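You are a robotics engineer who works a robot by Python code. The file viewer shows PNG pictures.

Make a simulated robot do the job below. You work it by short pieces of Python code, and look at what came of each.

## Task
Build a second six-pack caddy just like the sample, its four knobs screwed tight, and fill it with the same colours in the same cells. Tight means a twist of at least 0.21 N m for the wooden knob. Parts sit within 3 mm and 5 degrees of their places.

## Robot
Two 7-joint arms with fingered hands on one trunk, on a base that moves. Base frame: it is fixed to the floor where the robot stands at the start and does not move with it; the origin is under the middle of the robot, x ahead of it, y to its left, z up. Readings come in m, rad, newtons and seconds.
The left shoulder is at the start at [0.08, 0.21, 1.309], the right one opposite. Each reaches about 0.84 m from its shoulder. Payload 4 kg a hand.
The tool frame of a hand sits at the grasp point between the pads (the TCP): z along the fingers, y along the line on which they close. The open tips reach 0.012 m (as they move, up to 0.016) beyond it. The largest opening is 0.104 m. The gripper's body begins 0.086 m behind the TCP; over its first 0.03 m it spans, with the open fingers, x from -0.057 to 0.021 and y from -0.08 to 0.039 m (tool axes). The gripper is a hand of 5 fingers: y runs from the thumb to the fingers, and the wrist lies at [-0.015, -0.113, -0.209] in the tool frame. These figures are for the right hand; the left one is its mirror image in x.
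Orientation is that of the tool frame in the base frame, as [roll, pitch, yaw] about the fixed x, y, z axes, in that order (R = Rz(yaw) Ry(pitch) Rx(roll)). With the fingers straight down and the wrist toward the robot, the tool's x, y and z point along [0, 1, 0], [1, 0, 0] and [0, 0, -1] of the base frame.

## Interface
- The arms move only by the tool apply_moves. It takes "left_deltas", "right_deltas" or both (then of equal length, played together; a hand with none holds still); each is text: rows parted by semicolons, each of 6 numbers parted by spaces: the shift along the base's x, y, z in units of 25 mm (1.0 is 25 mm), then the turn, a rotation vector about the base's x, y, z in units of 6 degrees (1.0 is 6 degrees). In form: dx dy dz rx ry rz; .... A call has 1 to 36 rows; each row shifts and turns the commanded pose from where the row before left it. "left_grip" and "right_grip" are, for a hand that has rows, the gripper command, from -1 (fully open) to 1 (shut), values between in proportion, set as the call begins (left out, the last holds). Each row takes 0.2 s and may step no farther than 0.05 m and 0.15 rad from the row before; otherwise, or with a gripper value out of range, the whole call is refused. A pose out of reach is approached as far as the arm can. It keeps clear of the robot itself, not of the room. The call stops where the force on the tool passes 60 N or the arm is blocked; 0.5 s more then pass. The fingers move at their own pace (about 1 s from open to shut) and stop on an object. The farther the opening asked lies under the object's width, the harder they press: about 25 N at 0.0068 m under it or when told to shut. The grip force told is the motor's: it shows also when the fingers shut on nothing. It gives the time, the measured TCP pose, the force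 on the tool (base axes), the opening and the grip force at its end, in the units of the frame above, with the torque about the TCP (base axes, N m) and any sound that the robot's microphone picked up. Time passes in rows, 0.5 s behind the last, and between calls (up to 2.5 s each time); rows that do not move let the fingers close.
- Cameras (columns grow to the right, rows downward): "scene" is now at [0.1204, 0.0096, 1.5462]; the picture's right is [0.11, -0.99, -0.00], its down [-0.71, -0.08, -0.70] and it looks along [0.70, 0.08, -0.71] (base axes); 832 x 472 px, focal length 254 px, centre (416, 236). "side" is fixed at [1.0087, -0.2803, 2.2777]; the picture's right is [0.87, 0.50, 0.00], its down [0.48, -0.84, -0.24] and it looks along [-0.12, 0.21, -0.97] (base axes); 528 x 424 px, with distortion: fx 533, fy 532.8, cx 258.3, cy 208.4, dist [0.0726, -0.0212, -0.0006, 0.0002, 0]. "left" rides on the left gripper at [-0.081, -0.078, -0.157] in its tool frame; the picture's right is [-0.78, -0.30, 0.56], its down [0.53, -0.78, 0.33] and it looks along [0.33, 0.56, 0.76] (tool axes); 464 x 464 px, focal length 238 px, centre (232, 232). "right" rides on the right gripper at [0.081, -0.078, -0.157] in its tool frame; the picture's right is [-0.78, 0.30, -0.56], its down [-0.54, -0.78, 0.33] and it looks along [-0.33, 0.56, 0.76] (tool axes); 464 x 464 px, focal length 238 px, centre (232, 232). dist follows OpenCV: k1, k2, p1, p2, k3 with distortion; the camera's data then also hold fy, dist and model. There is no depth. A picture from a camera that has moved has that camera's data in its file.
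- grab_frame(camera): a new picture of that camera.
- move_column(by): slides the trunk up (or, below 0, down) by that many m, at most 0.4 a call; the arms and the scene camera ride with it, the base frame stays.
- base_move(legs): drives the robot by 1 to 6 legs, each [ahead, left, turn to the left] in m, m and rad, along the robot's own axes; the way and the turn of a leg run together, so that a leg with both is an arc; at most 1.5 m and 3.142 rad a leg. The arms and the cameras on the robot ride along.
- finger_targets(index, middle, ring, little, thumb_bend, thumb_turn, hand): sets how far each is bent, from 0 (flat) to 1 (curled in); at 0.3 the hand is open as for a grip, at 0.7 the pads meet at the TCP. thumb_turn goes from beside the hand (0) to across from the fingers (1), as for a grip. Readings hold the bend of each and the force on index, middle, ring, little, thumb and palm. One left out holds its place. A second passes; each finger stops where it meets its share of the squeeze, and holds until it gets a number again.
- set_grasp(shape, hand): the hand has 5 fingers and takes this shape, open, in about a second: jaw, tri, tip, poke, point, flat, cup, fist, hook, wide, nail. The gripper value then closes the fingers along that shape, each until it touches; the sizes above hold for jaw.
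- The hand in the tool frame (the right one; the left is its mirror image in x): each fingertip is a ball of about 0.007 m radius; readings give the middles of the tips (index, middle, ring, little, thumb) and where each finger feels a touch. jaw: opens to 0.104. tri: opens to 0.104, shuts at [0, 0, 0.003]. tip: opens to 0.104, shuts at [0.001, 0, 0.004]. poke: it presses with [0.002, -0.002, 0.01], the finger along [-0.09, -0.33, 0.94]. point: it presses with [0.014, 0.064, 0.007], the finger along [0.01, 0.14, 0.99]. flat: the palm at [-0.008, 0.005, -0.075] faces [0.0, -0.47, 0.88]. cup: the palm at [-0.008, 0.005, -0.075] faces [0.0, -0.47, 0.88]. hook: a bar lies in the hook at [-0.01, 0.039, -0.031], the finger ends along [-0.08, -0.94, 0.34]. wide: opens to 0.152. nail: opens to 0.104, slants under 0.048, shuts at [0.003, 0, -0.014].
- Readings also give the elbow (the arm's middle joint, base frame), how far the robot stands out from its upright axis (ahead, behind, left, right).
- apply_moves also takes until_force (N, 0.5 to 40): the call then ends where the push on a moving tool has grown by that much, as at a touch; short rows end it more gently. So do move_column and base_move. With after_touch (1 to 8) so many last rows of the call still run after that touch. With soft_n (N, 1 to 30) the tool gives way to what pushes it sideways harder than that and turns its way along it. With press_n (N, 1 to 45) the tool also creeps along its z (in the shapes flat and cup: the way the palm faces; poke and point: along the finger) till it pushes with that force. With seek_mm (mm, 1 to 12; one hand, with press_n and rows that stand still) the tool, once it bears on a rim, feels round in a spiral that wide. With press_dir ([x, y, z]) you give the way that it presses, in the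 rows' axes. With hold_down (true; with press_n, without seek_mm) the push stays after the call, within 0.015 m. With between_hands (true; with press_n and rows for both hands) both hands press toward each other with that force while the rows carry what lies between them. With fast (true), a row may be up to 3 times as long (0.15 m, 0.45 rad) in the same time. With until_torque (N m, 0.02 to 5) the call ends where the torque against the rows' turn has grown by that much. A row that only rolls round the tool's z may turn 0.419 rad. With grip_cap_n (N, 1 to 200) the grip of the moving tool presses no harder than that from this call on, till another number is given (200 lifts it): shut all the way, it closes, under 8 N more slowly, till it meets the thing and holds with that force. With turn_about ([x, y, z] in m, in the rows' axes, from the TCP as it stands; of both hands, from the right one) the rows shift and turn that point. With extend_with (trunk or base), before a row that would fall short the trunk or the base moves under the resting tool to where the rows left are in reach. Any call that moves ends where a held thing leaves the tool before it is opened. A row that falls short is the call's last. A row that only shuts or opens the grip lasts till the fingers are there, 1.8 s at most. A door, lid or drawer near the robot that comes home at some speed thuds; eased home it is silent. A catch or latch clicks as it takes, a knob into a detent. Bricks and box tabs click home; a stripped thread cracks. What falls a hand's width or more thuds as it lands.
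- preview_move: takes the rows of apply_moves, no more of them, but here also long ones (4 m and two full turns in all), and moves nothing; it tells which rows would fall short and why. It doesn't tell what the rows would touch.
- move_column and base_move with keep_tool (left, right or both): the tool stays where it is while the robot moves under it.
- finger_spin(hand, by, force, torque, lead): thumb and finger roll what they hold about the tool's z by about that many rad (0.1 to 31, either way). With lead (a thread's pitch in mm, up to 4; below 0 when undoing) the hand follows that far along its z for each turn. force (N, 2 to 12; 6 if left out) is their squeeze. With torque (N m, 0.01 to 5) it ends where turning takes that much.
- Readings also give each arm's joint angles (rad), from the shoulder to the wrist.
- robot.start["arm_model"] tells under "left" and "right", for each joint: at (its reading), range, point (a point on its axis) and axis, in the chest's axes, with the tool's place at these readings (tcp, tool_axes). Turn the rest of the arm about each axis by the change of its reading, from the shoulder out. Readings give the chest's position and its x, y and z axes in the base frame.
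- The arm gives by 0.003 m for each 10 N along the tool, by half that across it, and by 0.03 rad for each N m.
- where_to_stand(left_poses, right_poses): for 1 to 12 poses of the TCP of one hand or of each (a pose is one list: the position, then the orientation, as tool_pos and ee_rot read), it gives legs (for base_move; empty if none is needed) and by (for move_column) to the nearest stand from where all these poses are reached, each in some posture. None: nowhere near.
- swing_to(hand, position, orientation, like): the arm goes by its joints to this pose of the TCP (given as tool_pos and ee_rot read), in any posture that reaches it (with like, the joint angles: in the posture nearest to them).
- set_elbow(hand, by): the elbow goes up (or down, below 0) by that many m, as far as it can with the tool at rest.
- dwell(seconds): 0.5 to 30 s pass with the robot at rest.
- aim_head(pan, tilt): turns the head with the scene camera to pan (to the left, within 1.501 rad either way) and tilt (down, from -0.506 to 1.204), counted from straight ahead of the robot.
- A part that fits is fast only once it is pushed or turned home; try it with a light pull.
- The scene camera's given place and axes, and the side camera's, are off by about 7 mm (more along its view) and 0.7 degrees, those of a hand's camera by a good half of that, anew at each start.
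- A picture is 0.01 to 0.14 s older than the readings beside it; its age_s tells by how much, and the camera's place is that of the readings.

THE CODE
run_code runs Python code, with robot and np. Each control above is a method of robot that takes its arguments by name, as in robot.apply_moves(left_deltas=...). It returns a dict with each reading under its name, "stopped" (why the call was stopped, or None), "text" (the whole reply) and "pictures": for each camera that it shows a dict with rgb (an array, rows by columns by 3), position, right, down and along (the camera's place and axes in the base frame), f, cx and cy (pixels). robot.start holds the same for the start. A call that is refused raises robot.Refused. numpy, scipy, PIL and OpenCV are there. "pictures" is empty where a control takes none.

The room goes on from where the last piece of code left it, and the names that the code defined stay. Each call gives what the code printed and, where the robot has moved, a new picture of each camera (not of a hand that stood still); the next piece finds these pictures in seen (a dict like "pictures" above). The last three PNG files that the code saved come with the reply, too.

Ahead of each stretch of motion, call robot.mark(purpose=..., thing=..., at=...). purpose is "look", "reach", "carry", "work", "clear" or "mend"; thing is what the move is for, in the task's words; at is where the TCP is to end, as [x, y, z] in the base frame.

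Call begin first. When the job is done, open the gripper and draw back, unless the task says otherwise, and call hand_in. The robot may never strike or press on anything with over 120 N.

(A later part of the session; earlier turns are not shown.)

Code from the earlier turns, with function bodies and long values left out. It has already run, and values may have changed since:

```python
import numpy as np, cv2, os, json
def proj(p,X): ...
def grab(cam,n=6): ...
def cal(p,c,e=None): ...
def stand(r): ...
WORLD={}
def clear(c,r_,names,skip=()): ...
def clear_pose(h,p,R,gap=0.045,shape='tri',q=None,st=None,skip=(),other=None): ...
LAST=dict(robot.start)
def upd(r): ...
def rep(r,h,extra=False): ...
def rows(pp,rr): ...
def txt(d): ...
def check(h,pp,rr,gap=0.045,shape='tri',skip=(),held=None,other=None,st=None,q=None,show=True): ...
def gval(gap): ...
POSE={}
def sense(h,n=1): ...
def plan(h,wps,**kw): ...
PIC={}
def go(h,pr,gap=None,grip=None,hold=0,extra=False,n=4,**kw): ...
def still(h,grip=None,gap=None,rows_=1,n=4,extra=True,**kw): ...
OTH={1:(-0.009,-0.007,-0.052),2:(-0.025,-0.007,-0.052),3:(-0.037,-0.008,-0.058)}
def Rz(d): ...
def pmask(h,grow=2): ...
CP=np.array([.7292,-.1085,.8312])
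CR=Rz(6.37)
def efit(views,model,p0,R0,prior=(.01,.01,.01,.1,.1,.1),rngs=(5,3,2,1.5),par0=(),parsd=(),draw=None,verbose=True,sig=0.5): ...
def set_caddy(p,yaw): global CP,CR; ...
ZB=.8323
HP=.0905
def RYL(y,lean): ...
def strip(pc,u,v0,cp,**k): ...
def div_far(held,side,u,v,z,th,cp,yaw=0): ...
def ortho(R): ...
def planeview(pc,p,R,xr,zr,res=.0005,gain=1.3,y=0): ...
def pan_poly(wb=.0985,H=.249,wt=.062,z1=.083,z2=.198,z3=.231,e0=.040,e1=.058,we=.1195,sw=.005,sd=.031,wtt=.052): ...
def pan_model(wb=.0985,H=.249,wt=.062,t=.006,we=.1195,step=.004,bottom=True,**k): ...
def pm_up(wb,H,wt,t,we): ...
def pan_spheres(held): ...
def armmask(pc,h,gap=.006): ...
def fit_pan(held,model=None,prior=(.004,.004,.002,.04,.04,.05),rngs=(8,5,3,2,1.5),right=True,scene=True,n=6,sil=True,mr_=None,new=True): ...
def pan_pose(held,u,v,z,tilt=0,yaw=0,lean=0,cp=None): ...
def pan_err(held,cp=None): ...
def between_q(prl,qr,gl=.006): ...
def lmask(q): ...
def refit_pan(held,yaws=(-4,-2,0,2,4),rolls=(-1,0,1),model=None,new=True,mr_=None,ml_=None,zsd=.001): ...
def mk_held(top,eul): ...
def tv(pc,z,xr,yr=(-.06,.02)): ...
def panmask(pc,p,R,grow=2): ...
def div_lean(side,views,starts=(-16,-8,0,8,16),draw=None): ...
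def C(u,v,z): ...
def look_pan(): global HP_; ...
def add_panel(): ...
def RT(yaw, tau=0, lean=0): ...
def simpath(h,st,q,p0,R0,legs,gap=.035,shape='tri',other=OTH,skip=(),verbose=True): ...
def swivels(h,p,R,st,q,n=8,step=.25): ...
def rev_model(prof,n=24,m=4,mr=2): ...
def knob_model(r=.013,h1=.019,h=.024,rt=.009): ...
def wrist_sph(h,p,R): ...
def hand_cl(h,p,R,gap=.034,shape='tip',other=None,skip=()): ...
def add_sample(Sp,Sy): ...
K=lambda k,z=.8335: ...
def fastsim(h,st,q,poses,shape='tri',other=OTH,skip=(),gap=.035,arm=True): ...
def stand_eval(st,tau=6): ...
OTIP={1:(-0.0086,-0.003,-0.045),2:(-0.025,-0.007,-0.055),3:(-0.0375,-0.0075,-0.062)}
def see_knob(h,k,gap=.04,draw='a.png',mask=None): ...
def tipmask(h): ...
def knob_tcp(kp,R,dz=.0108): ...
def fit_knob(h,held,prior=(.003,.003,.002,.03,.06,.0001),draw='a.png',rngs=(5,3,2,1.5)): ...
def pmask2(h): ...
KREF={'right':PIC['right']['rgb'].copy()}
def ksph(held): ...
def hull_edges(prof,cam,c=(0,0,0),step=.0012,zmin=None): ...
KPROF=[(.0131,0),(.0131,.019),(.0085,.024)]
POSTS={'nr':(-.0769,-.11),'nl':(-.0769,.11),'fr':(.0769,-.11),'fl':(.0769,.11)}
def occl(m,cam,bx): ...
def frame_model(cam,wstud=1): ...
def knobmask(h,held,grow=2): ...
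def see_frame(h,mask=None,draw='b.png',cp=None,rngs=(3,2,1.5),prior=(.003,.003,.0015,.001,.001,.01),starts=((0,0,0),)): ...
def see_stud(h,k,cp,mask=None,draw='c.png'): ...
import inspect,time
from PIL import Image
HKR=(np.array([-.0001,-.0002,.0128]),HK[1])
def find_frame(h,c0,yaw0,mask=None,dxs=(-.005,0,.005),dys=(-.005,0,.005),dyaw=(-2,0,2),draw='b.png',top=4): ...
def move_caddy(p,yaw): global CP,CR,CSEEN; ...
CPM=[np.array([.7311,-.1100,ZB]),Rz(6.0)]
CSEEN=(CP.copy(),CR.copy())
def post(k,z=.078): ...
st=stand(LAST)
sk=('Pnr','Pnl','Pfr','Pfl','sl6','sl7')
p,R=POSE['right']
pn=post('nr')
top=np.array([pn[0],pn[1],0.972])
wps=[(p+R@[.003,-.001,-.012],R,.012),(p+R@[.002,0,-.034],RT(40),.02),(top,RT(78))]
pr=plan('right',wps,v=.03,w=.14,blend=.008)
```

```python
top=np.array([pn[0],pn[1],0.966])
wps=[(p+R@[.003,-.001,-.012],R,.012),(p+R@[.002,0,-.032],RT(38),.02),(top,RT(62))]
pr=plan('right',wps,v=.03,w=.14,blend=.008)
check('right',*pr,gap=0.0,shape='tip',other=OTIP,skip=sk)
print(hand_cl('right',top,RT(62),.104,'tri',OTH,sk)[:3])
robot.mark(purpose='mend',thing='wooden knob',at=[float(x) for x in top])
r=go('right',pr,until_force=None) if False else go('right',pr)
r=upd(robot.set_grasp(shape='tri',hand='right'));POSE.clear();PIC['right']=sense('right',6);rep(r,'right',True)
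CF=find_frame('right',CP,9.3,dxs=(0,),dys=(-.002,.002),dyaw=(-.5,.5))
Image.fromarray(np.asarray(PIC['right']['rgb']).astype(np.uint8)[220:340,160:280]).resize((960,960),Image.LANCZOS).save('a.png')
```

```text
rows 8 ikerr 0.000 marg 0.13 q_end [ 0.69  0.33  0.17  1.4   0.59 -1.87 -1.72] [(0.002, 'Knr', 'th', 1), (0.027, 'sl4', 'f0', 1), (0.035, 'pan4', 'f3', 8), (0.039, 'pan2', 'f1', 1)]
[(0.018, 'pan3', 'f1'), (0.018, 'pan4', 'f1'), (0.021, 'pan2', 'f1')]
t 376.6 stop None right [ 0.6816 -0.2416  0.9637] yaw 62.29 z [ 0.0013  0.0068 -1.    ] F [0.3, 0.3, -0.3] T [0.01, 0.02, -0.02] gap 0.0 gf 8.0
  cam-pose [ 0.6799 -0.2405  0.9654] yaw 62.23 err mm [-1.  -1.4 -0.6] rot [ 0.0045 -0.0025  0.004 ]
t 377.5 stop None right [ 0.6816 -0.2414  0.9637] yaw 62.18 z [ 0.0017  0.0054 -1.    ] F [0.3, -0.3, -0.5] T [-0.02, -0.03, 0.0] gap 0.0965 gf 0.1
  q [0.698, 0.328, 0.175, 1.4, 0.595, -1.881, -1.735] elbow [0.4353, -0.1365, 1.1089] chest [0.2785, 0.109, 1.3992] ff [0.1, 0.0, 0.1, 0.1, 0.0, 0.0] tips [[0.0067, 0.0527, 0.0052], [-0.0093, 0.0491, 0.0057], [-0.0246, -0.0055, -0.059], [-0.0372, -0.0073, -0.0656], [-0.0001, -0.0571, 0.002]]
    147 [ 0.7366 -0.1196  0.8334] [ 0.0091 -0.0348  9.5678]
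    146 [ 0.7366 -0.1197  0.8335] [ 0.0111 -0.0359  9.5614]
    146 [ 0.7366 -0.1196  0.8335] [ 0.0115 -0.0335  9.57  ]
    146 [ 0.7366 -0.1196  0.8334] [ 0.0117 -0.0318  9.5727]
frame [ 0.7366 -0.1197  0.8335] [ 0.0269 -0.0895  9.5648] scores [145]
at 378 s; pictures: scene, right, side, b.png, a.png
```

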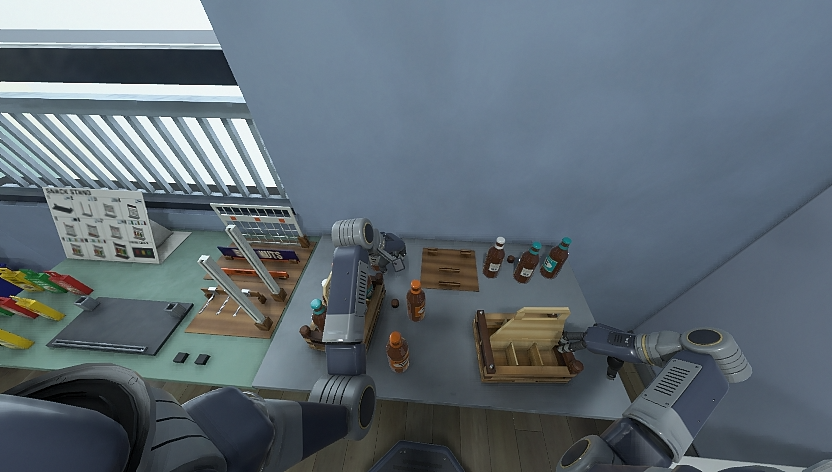

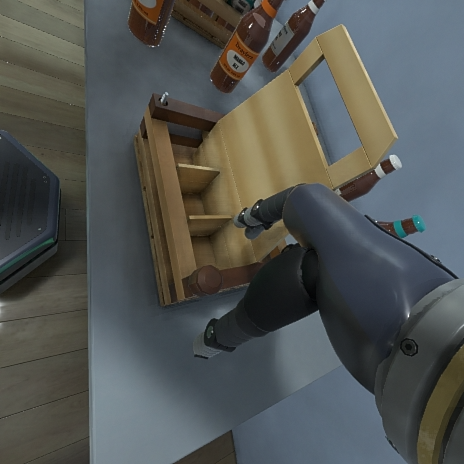

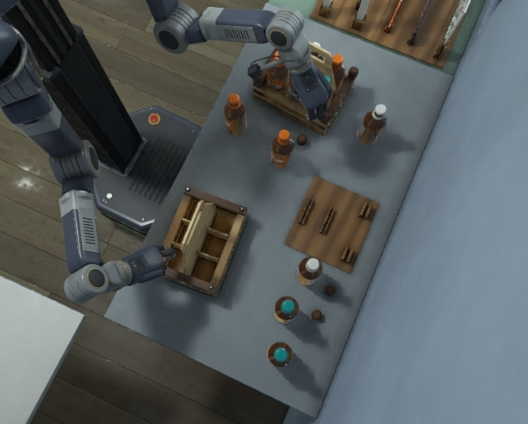

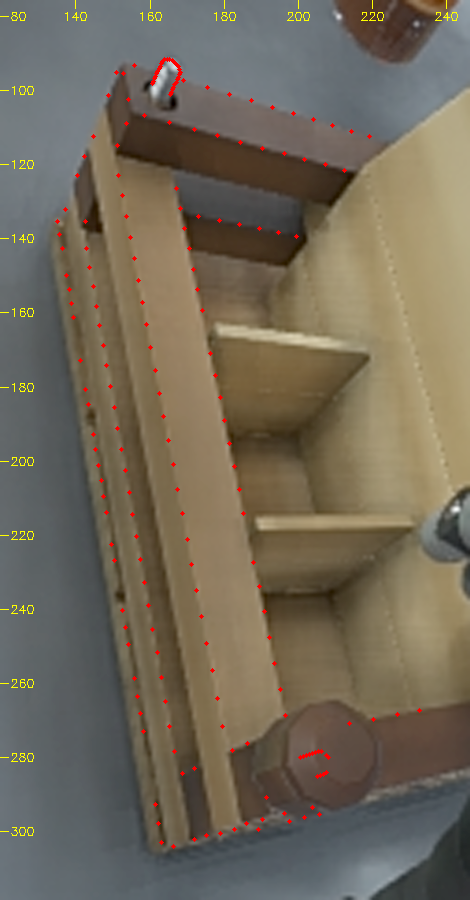

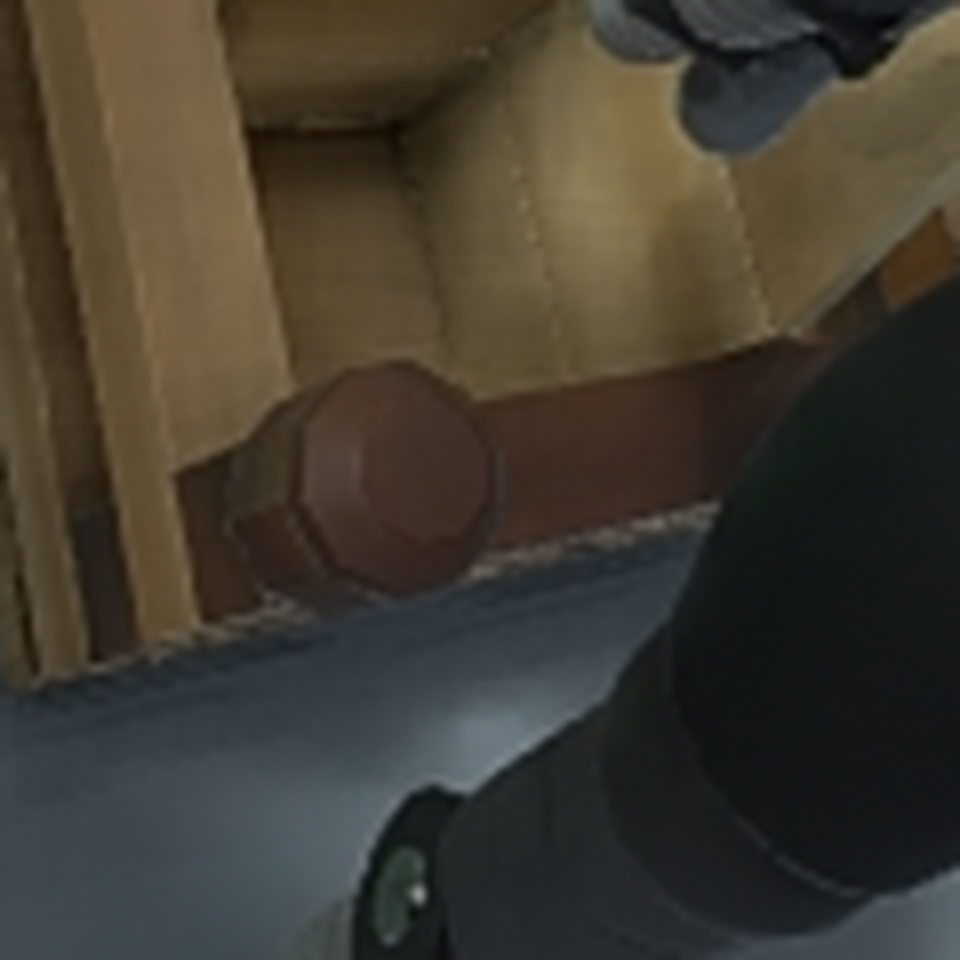

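```python
def knob_on(h,k,cf,z0=.002,draw='a.png',mask=None):
    pc=cal(PIC[h],h);c=cf[0]+cf[1]@[*POSTS[k],.078+z0];m=hull_edges(KPROF,cf[1].T@(pc['position']-c),step=.0008,zmin=.004)
    mk=tipmask(h)|pmask(h) if mask is None else mask
    p,R,_=efit([(pc,mk)],m,c,cf[1],prior=(.0004,.0004,.004,.00001,.00001,.00001),rngs=(3,2,1.5),draw=[draw] if draw else None,verbose=False)
    d=cf[1].T@(p-cf[0])-[*POSTS[k],.078];print('knob',k,'offset from slat top mm',np.round(d*1e3,2),'world',p);return p,d
for z0 in (0,.002,.004): kp,d=knob_on('right','nr',CF,z0)
```

```text
knob nr offset from slat top mm [-0.24  1.16  1.94] world [ 0.6785 -0.2399  0.9133]
knob nr offset from slat top mm [-0.26  1.15  1.99] world [ 0.6785 -0.2399  0.9134]
knob nr offset from slat top mm [-0.28  1.16  1.99] world [ 0.6785 -0.2399  0.9133]
at 378 s; pictures: a.png
```

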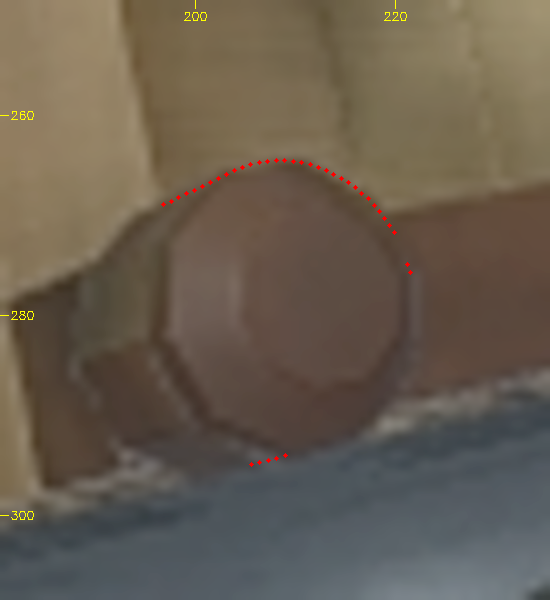

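```python
move_caddy(CF[0],9.56);CSEEN=(CP.copy(),CR.copy())
KC=np.array([.0006,.001,0])
kx=np.array([.6786,-.2405,.9103+.0165]);WORLD['Knr']=('rev',[kx[0],kx[1],.9103],np.array([[.013,0],[.013,.021],[.0085,.026],[0,.026]]))
R1=RT(80);tp=kx-R1@KC
pr=plan('right',[(tp+[0,0,.022],RT(74)),(tp,R1)],v=.008,w=.1,blend=.008)
check('right',*pr,gap=.04,other=OTH,skip=sk)
robot.mark(purpose='reach',thing='wooden knob',at=[float(x) for x in tp])
r=go('right',pr,gap=.040,extra=True)
CF=see_frame('right',mask=knobmask('right',HKR,4),draw=None);s=CF[0]+CF[1]@[*POSTS['nr'],.078];tp_,tR=POSE['right'];print('post top in tool',tR.T@(s-tp_),s)
Image.fromarray(np.asarray(PIC['right']['rgb']).astype(np.uint8)[220:340,170:290]).resize((720,720),Image.LANCZOS).save('a.png')
```

```text
rows 7 ikerr 0.000 marg 0.09 q_end [ 0.72  0.41  0.09  1.16  0.53 -1.89 -2.03] [(0.007, 'Knr', 'f0', 5), (0.02, 'pan2', 'f3', 7), (0.02, 'pan3', 'f3', 6), (0.025, 'pan4', 'f3', 6)]
t 379.6 stop None right [ 0.6795 -0.2414  0.9263] yaw 79.71 z [ 0.0007 -0.0017 -1.    ] F [0.3, 0.0, 0.4] T [0.03, 0.01, -0.01] gap 0.0404 gf 0.0
  q [0.723, 0.401, 0.091, 1.176, 0.531, -1.899, -2.035] elbow [0.4493, -0.1542, 1.1185] chest [0.2786, 0.1089, 1.3992] ff [0.0, 0.0, 0.0, 0.0, 0.0, 0.0] tips [[0.0091, 0.0265, 0.0039], [-0.0096, 0.0277, 0.0037], [-0.0249, -0.0072, -0.0548], [-0.0356, -0.0082, -0.0623], [0.0007, -0.0271, 0.0028]]
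  cam-pose [ 0.6785 -0.2403  0.9274] yaw 79.82 err mm [-0.5  1.3  0.6] rot [-0.0015  0.001  -0.0031]
frame [ 0.7374 -0.1198  0.8342] [ 0.0375 -0.0917  9.4727] scores [128]
post top in tool [-0.0012 -0.0005  0.0154] [ 0.6796 -0.241   0.912 ]
at 380 s; pictures: scene, right, side, a.png
```

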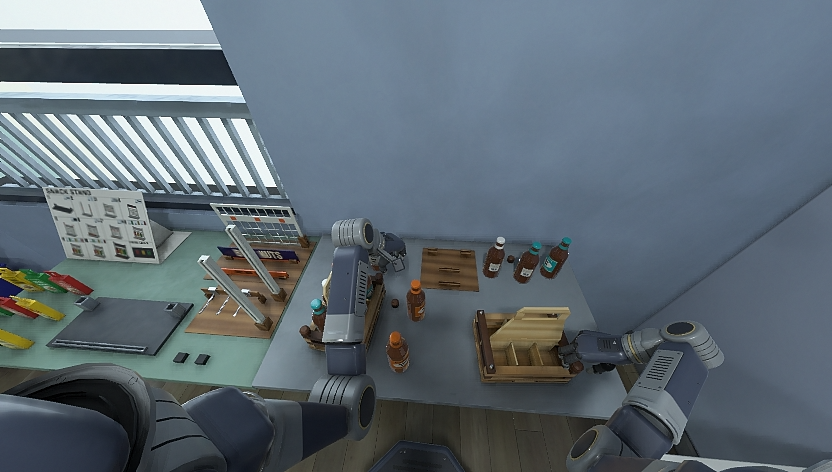

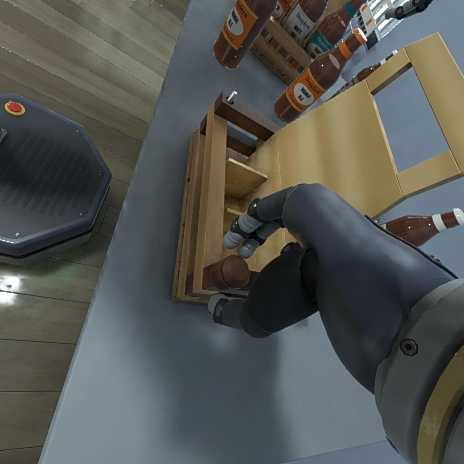

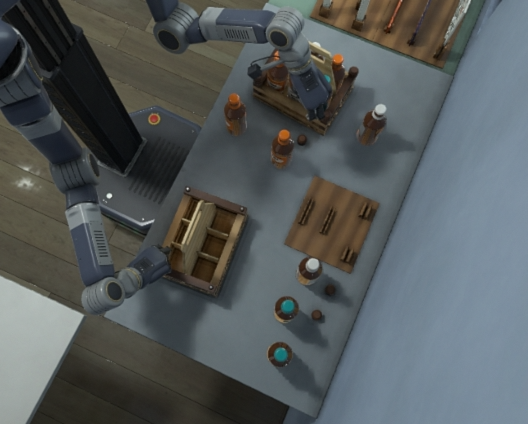

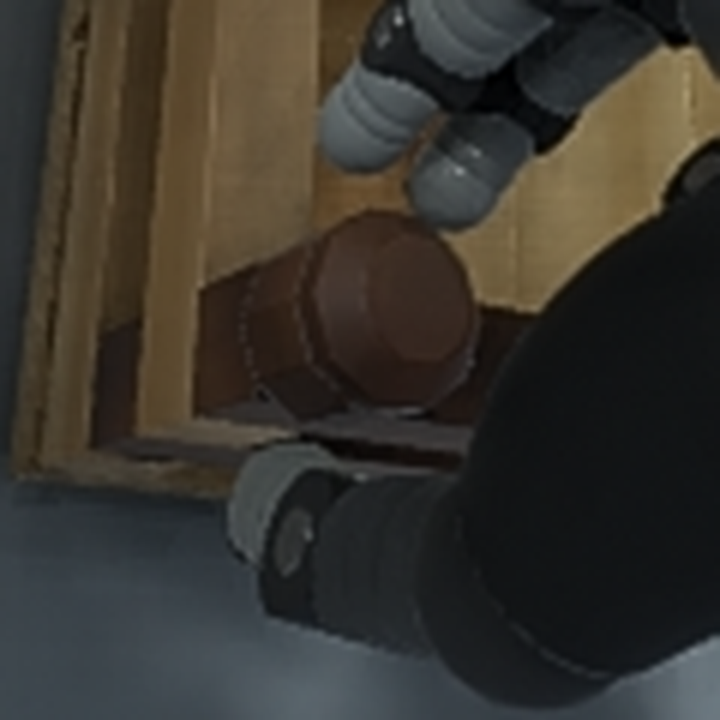

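```python
def kcen(r,h):
    t=np.array(r[h+'_fingertips'])[[0,1,4],:2];A=2*(t[1:]-t[0]);b=(t[1:]**2).sum(1)-(t[0]**2).sum();c=np.linalg.solve(A,b);return np.array([c[0],c[1],0]),np.linalg.norm(t[0]-c)
robot.mark(purpose='work',thing='wooden knob',at=[float(x) for x in POSE['right'][0]])
r=still('right',grip=1,grip_cap_n=10);print(kcen(r,'right'),r['right_touch'])
CF=see_frame('right',mask=knobmask('right',HKR,4),draw=None);s=CF[0]+CF[1]@[*POSTS['nr'],.078];tp_,tR=POSE['right'];print('post top in tool',tR.T@(s-tp_),s)
Image.fromarray(np.asarray(PIC['right']['rgb']).astype(np.uint8)[220:340,170:290]).resize((720,720),Image.LANCZOS).save('a.png')
```

```text
t 381.3 stop None right [ 0.6788 -0.241   0.9271] yaw 79.88 z [-0.0003 -0.0016 -1.    ] F [1.6, 1.3, -0.1] T [0.05, -0.01, 0.0] gap 0.0212 gf 6.8
  q [0.721, 0.401, 0.091, 1.176, 0.532, -1.899, -2.035] elbow [0.4498, -0.1531, 1.1162] chest [0.28, 0.111, 1.3999] ff [3.3, 5.3, 0.1, 0.0, 5.8, 0.0] tips [[0.0093, 0.0162, 0.0038], [-0.0083, 0.0182, 0.0046], [-0.0253, -0.007, -0.0604], [-0.036, -0.0068, -0.0659], [0.0005, -0.019, 0.0035]]
  cam-pose [ 0.6793 -0.2406  0.9266] yaw 79.77
(array([-0.0014,  0.0002,  0.    ]), np.float64(0.01928063828633661)) [[0.0049, 0.0115, 0.0041], [-0.0069, 0.0137, 0.0035], None, None, [0.0003, -0.0134, 0.0021]]
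frame [ 0.7384 -0.1206  0.8328] [ 0.0423 -0.0787  9.4982] scores [125]
post top in tool [-0.0015 -0.0009  0.016 ] [ 0.6806 -0.2418  0.9106]
at 381 s; pictures: scene, right, side, a.png
```

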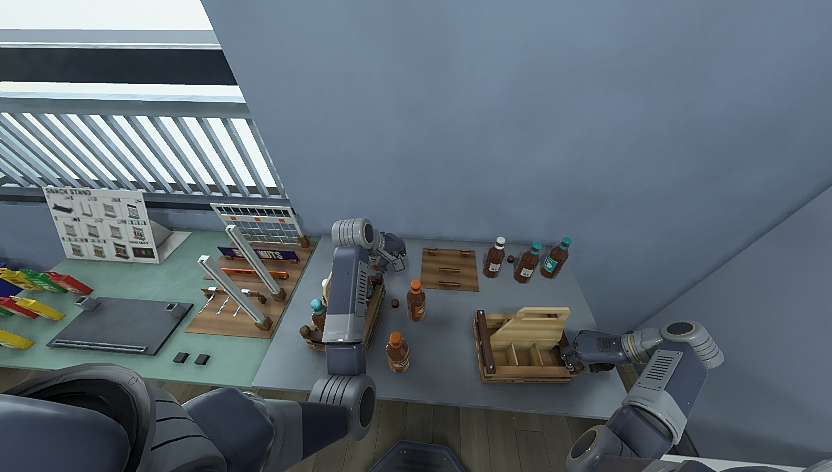

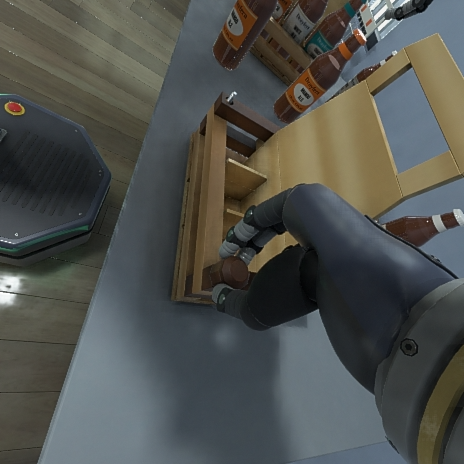

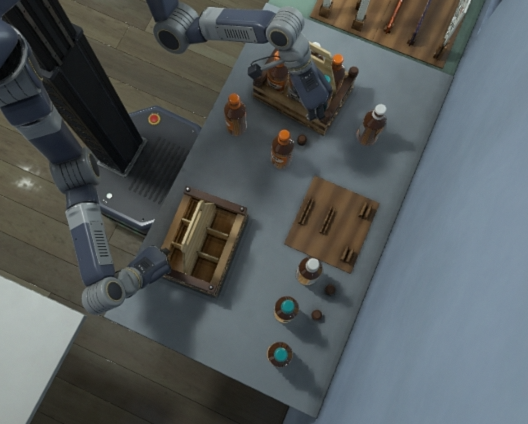

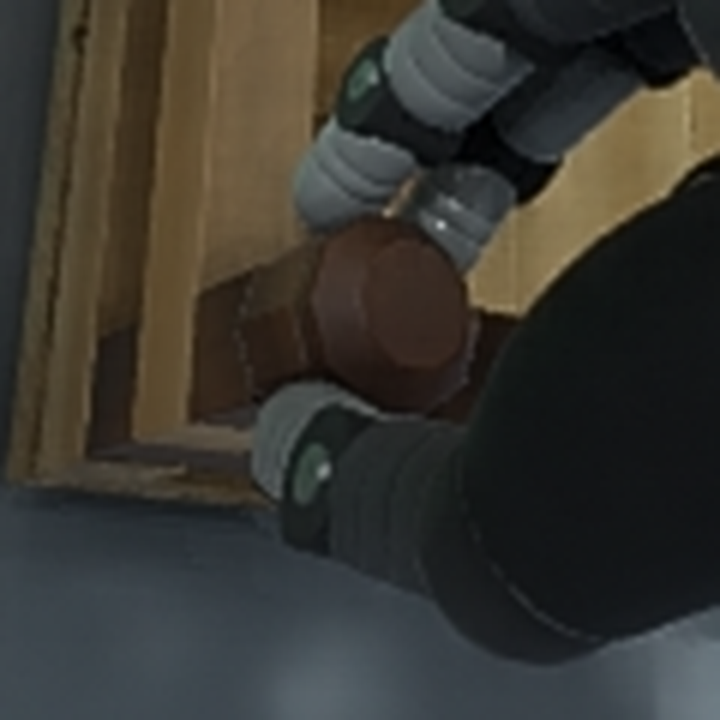

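```python
def turn_rows(ang,step,ramp=True):
    n=int(np.ceil(abs(ang)/step));w=np.ones(n)
    if ramp and n>2: w=np.concatenate([[.5],np.ones(max(1,int(np.ceil(abs(ang)/step-1)))),[.5]])
    d=np.zeros((len(w),6));d[:,5]=w/w.sum()*ang/np.radians(6);return d
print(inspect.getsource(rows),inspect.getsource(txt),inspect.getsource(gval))
c,_=kcen(r,'right');ta=POSE['right'][1]@c
d=turn_rows(np.radians(-120),.2);print(d[:,5])
try:
    r=upd(robot.apply_moves(right_deltas=txt(d),until_torque=.1,turn_about=[float(x) for x in ta]))
except robot.Refused as e:
    print('refused',e);d=turn_rows(np.radians(-120),.145);r=upd(robot.apply_moves(right_deltas=txt(d),until_torque=.1,turn_about=[float(x) for x in ta]))
POSE.clear();PIC['right']=sense('right',4);rep(r,'right',True);print(POSE['right'][0],kcen(r,'right'))
CF=find_frame('right',CP,9.5,mask=knobmask('right',HKR,4),dxs=(-.002,.002),dys=(-.002,.002),dyaw=(-1,1));s=CF[0]+CF[1]@[*POSTS['nr'],.078];tp_,tR=POSE['right'];print('post top in tool',tR.T@(s-tp_),s)
Image.fromarray(np.asarray(PIC['right']['rgb']).astype(np.uint8)[220:340,170:290]).resize((720,720),Image.LANCZOS).save('a.png')
```

```text
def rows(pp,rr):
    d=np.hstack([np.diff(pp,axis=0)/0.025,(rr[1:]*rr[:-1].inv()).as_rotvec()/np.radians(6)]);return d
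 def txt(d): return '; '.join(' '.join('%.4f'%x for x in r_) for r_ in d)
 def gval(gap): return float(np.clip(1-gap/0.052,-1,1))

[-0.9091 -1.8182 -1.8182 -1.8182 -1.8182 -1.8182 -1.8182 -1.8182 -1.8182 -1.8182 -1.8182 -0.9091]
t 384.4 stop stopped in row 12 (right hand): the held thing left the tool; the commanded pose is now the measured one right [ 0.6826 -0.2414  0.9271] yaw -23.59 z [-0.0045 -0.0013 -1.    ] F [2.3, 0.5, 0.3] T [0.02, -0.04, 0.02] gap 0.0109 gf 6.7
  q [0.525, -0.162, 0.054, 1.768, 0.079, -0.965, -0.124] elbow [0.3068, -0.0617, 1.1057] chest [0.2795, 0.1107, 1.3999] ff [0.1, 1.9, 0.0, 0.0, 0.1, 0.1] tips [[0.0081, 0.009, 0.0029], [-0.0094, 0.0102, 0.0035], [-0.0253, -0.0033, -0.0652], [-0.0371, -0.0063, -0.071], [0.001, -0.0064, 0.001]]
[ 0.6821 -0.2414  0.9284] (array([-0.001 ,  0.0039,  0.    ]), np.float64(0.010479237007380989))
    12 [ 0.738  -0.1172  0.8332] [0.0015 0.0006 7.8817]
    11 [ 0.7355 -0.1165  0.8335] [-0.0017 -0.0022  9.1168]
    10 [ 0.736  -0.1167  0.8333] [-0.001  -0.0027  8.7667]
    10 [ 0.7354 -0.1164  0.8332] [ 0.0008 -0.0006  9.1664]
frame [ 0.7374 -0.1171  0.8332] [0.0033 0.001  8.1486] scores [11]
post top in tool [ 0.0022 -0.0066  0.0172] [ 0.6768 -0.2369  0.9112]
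at 385 s; pictures: scene, right, side, b.png, a.png
```

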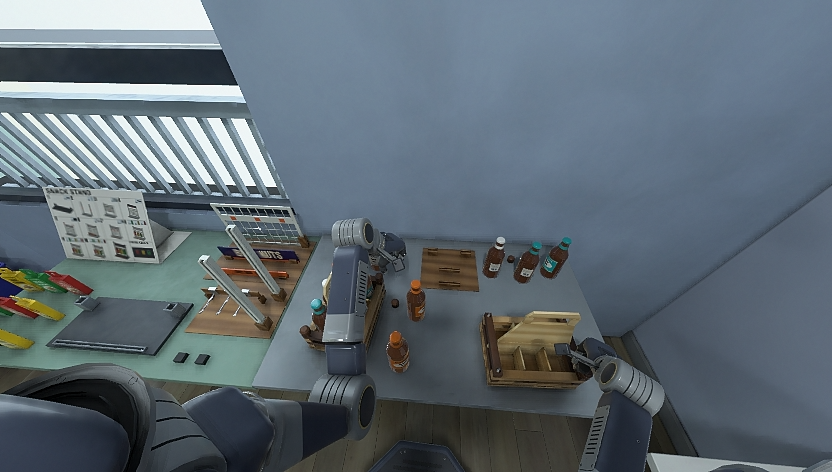

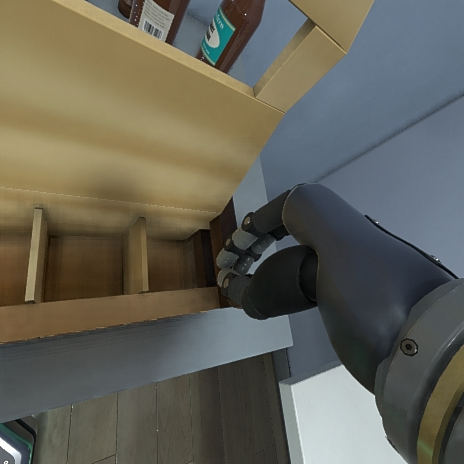

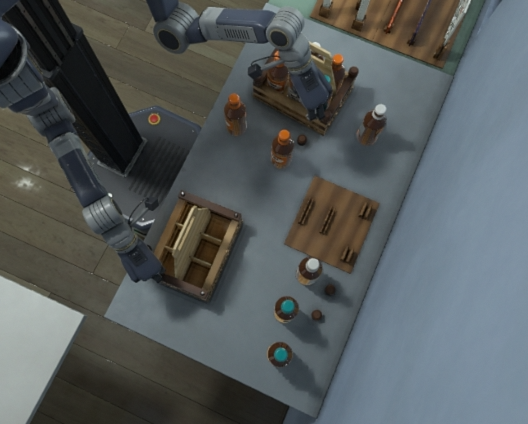

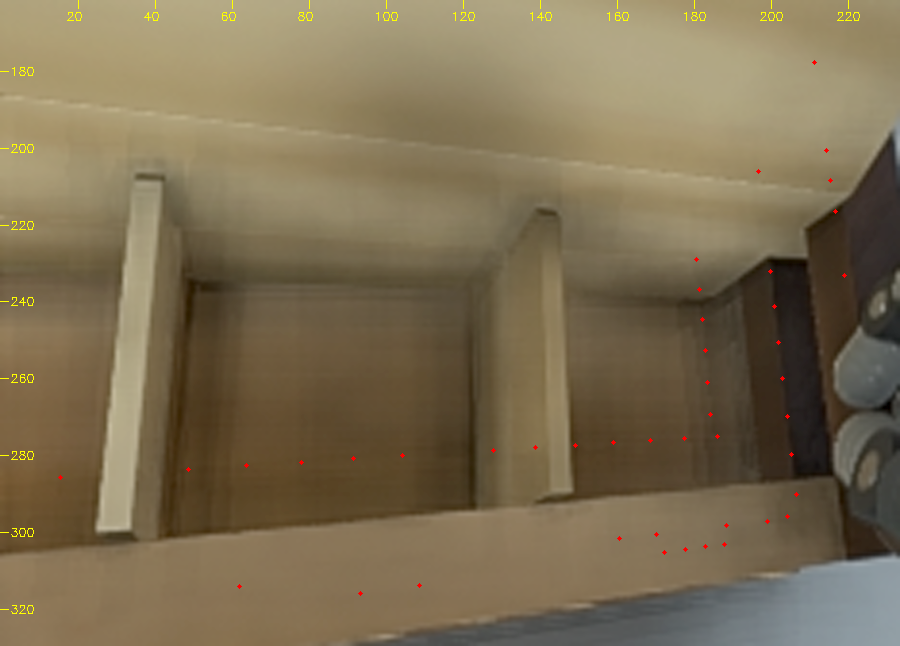

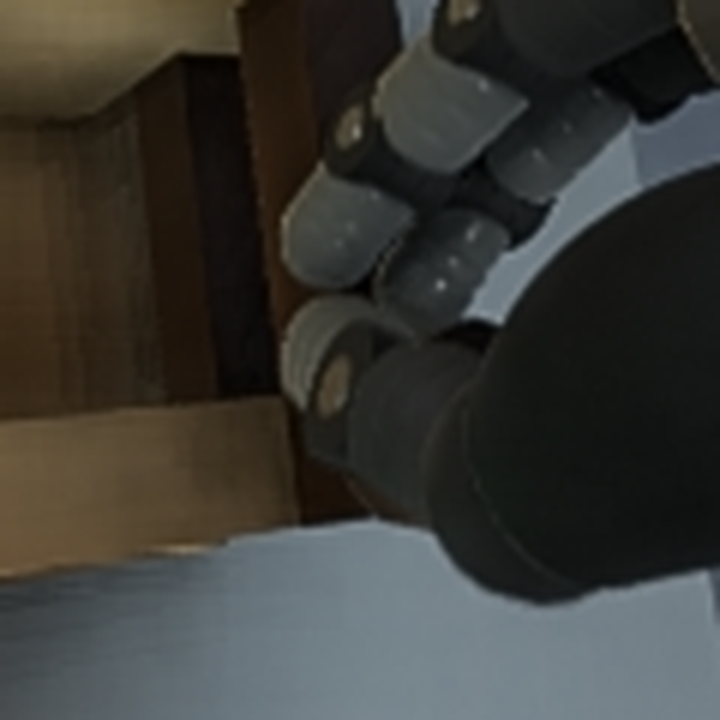

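```python
sd=grab('side',8);pcs=cal(sd,'side')
g=np.asarray(sd['rgb']).astype(float).mean(2)
def blob(g,x,y,r=4):
    x=int(round(x));y=int(round(y));w=g[y-r:y+r+1,x-r:x+r+1];j,i=np.unravel_index(w.argmax(),w.shape);y+=j-r;x+=i-r
    w=g[y-2:y+3,x-2:x+3];w=np.clip(w-(w.max()+np.median(w))/2,0,None);yy,xx=np.mgrid[-2:3,-2:3];return np.array([x+(w*xx).sum()/w.sum(),y+(w*yy).sum()/w.sum()])
obs={'nl':blob(g,182,193),'fl':blob(g,237,214),'fr':blob(g,202,295)};print(obs)
from scipy.optimize import least_squares
def side_fit(obs,x0):
    f=lambda x:np.concatenate([proj(pcs,(np.array([x[0],x[1],ZB])+Rz(x[2])@[*POSTS[k],HP])[None])[0]-o for k,o in obs.items()])
    s=least_squares(f,x0);return s.x,s.fun
print(side_fit(obs,[.73,-.14,5]))
print('before',side_fit({'nl':np.array([120+541/8-.5,175+111/8-.5]),'fl':np.array([120+976/8-.5,175+268/8-.5]),'fr':np.array([120+729/8-.5,175+897/8-.5])},[.73,-.14,5]))
Image.fromarray(np.asarray(sd['rgb']).astype(np.uint8)[175:315,110:260]).resize((1050,980),Image.LANCZOS).save('b.png')
```

```text
{'nl': array([182.    , 192.3864]), 'fl': array([235.    , 214.1701]), 'fr': array([200.8323, 292.1497])}
(array([ 0.7278, -0.1391,  7.3961]), array([-0.1355,  0.0422,  0.1987, -0.0278, -0.0616, -0.0168]))
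before (array([ 0.7382, -0.1188,  9.733 ]), array([ 0.1178,  0.0448, -0.1014, -0.0939, -0.0151,  0.0486]))
at 386 s; pictures: b.png
```

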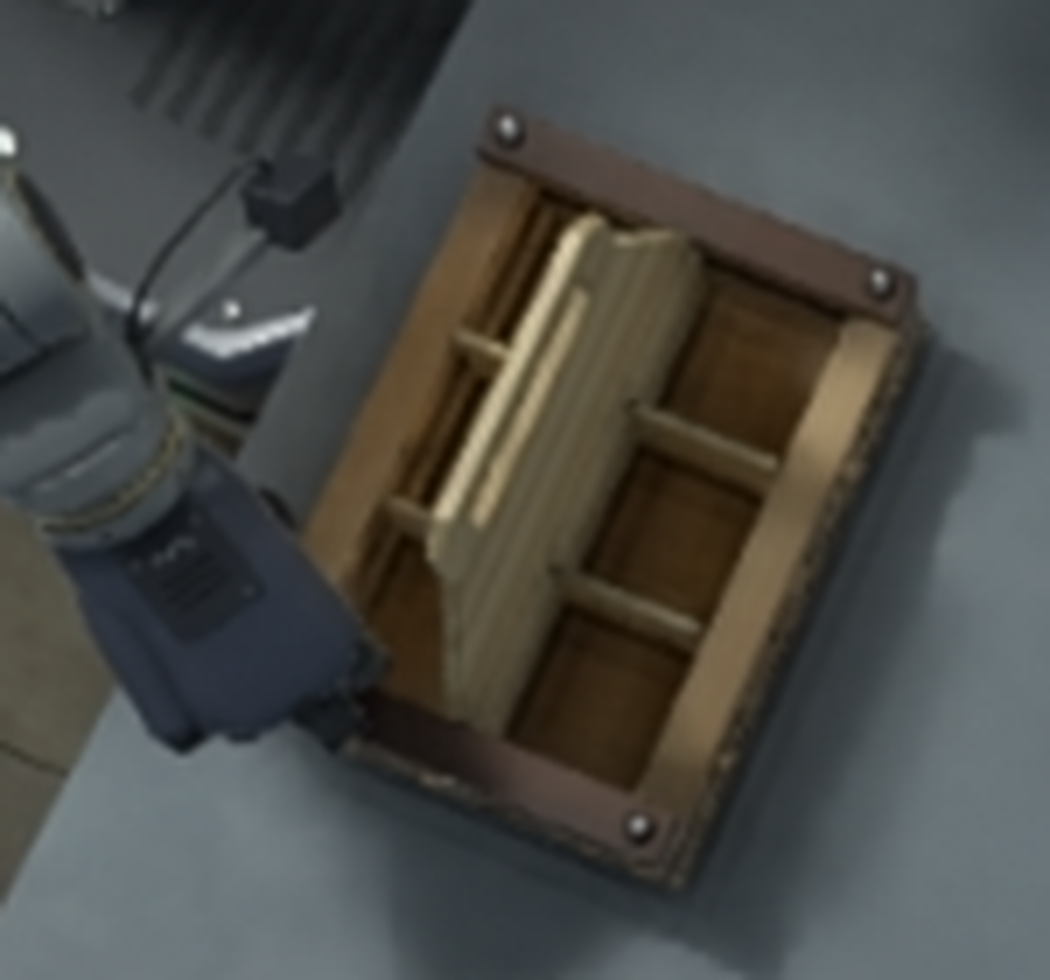

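```python
move_caddy((.7268,-.1398),7.2);CSEEN=(CP.copy(),CR.copy())
pn=post('nr');WORLD['Knr']=('rev',[pn[0],pn[1],pn[2]],np.array([[.013,0],[.013,.021],[.0085,.026],[0,.026]]))
p,R=POSE['right'];print('knob in tool',R.T@(pn-p))
top=np.array([pn[0],pn[1],0.956])
wps=[(p+R@[.003,0,-.012],R,.012),(p+R@[.0,0,-.028],RT(-14),.02),(top,RT(66))]
pr=plan('right',wps,v=.03,w=.145,blend=.008)
check('right',*pr,gap=0.011,shape='tri',other=OTH,skip=sk)
robot.mark(purpose='mend',thing='wooden knob',at=[float(x) for x in top])
r=go('right',pr,gap=.040,n=10)
CF=find_frame('right',CP,7.2,dxs=(0,),dys=(-.002,.002),dyaw=(-.5,.5))
for z0 in (0,.003): kp,d=knob_on('right','nr',CF,z0)
```

```text
knob in tool [-0.0228 -0.0094  0.0183]
rows 14 ikerr 0.000 marg 0.08 q_end [ 0.73  0.35  0.2   1.33  0.55 -1.92 -1.87] [(0.004, 'Knr', 'th', 1), (0.012, 'pan2', 'f0', 2), (0.013, 'pan3', 'f0', 5), (0.015, 'pan1', 'f0', 1)]
t 389.2 stop None right [ 0.6638 -0.2579  0.9552] yaw 65.79 z [-0.0007  0.001  -1.    ] F [-0.2, 0.2, 0.2] T [0.02, 0.0, -0.02] gap 0.0377 gf 0.1
  cam-pose [ 0.6619 -0.2566  0.9553] yaw 65.81 err mm [-2.3  2.  -0.7] rot [ 0.0025  0.0013 -0.0033]
    142 [ 0.7255 -0.1393  0.8336] [ 0.0142 -0.051   7.1685]
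    142 [ 0.7255 -0.1393  0.8337] [ 0.012  -0.051   7.1699]
    142 [ 0.7255 -0.1393  0.8337] [ 0.0131 -0.0488  7.1743]
    141 [ 0.7255 -0.1393  0.8336] [ 0.0144 -0.049   7.1712]
frame [ 0.7256 -0.1393  0.8338] [ 0.0341 -0.1419  7.1812] scores [141]
knob nr offset from slat top mm [-0.25  0.84  2.11] world [ 0.6625 -0.2573  0.9136]
knob nr offset from slat top mm [-0.28  0.82  2.2 ] world [ 0.6625 -0.2573  0.9137]
at 389 s; pictures: scene, right, side, b.png, a.png
```

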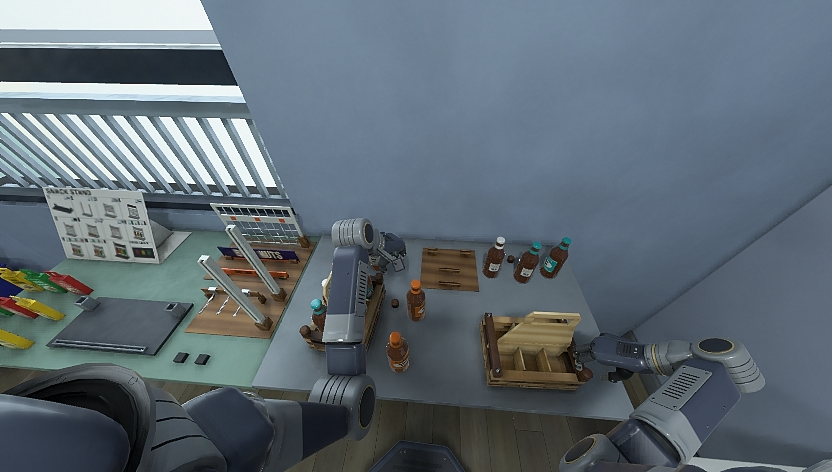

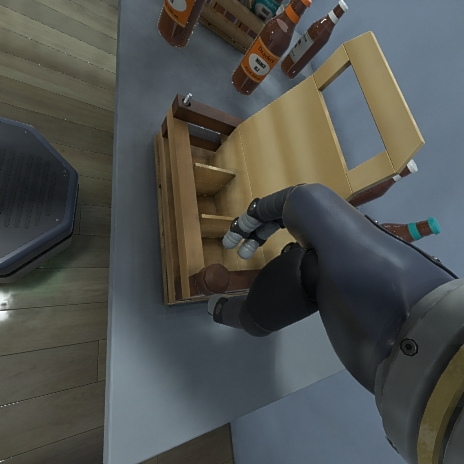

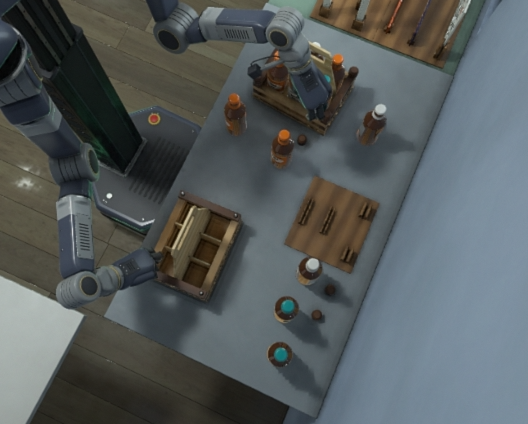

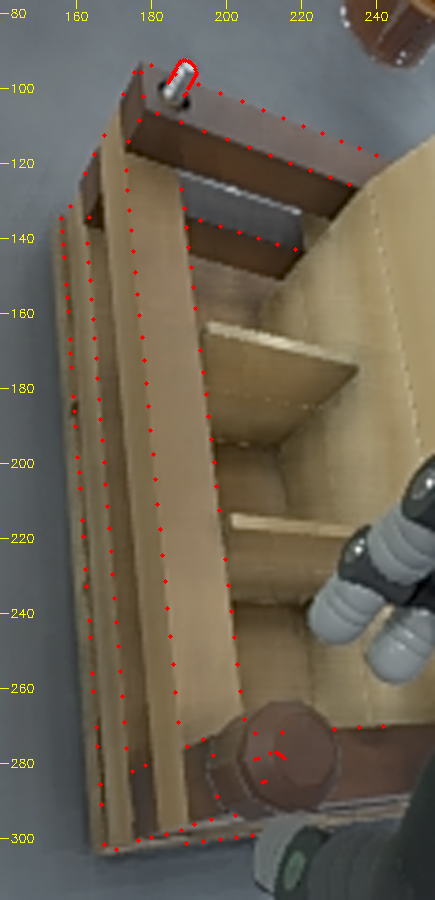

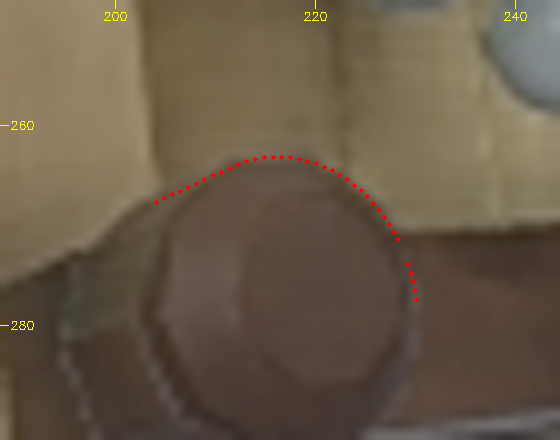

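```python
from PIL import ImageDraw
def overlay_knob(pic,h,c,Rk,name,box=None,Z=20,gam=.7,extra=None):
    pc=cal(pic,h);a=np.linspace(0,6.283,41)[:-1];u0=proj(pc,(c+Rk@[0,0,.012])[None])[0]
    x0,y0=int(u0[0]-25),int(u0[1]-22);im=np.asarray(pic['rgb']).astype(float)[y0:y0+44,x0:x0+50]
    im=np.clip(255*(im/np.percentile(im,90))**gam*.9,0,255).astype(np.uint8);I=Image.fromarray(im).resize((50*Z,44*Z),Image.BICUBIC);D=ImageDraw.Draw(I)
    for (r_,z),col in zip(KPROF,('red','lime','cyan')):
        P_=np.stack([r_*np.cos(a),r_*np.sin(a),np.full(40,z)],1)@Rk.T+c
        for x,y in proj(pc,P_): X=(x-x0+.5)*Z;Y=(y-y0+.5)*Z;D.ellipse([X-2,Y-2,X+2,Y+2],fill=col)
    if extra is not None:
        for x,y in proj(pc,extra): X=(x-x0+.5)*Z;Y=(y-y0+.5)*Z;D.ellipse([X-2,Y-2,X+2,Y+2],fill='yellow')
    I.save(name)
t=np.linspace(0,1,20)[:,None]
E=np.vstack([np.array([-.087,-.12,.078])+t*[0,.02,0],np.array([-.087,-.12,.078])+t*[.05,0,0],np.array([-.087,-.10,.078])+t*[.05,0,0],np.array([-.087,-.12,.0585])+t*[0,.02,0]])@CF[1].T+CF[0]
overlay_knob(PIC['right'],'right',CF[0]+CF[1]@[*POSTS['nr'],.078],CF[1],'a.png',extra=E)
overlay_knob(PIC['right'],'right',CF[0]+CF[1]@[*POSTS['nr'],.078+.003],CF[1],'b.png')
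print(type(KREF['right']))
```

```text
<class 'numpy.ndarray'>
at 389 s; pictures: a.png, b.png
```

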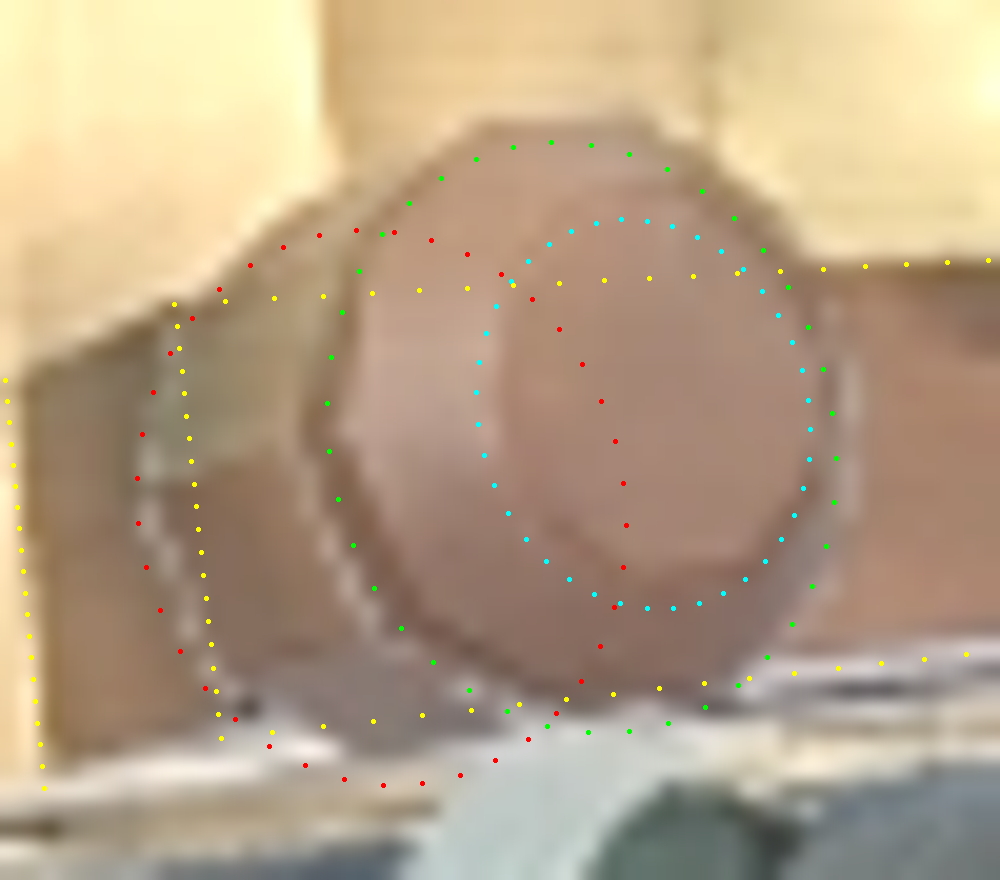

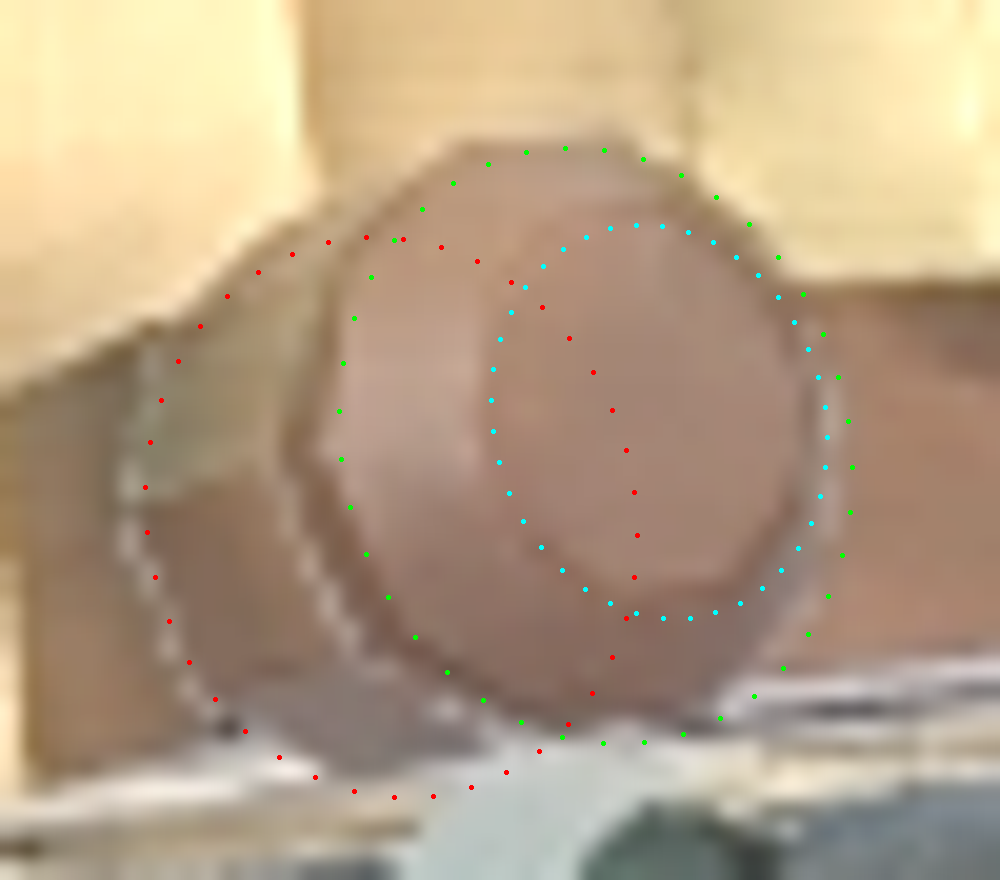

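```python
move_caddy(CF[0],7.18);CSEEN=(CP.copy(),CR.copy())
kx=post('nr');kx=np.array([kx[0]+.0003,kx[1]+.0003,.9103+.0155]);print(kx)
KC=np.array([.001,.0003,0])
R1=RT(70);tp=kx-R1@KC
pr=plan('right',[(tp+[0,0,.015],RT(69)),(tp,R1)],v=.008,w=.1,blend=.006)
robot.mark(purpose='reach',thing='wooden knob',at=[float(x) for x in tp])
r=go('right',pr,extra=True)
CF=see_frame('right',mask=knobmask('right',HKR,4),draw=None);s=CF[0]+CF[1]@[*POSTS['nr'],.078];tp_,tR=POSE['right'];print('post top in tool',tR.T@(s-tp_),s)
g=[robot.grab_frame(camera='right') for i in range(3)];print([x.get('right_torque') for x in g],list(g[0].keys()))
```

```text
[ 0.6633 -0.2578  0.9258]
t 390.8 stop None right [ 0.6657 -0.2598  0.9257] yaw 70.20 z [-0.0026  0.0016 -1.    ] F [0.3, 0.0, 0.3] T [0.01, 0.03, 0.01] gap 0.0377 gf 0.2
  q [0.744, 0.367, 0.182, 1.22, 0.522, -1.873, -1.974] elbow [0.4448, -0.1456, 1.1115] chest [0.2799, 0.1105, 1.3999] ff [0.0, 0.0, 0.1, 0.0, 0.1, 0.1] tips [[0.0087, 0.0264, 0.0043], [-0.0093, 0.0268, 0.0036], [-0.0257, -0.0074, -0.0552], [-0.0371, -0.0085, -0.0615], [-0.0002, -0.0289, 0.003]]
  cam-pose [ 0.6662 -0.2602  0.9261] yaw 70.11 err mm [ 2.  -1.8  0.3] rot [-0.0002  0.0025  0.002 ]
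frame [ 0.7273 -0.1415  0.8335] [ 0.0196 -0.1326  7.044 ] scores [135]
post top in tool [ 0.0018 -0.0007  0.0148] [ 0.6642 -0.2602  0.9113]
[None, None, None] ['stopped', 'text', 'taken', 'pictures']
at 391 s; pictures: scene, right, side
```

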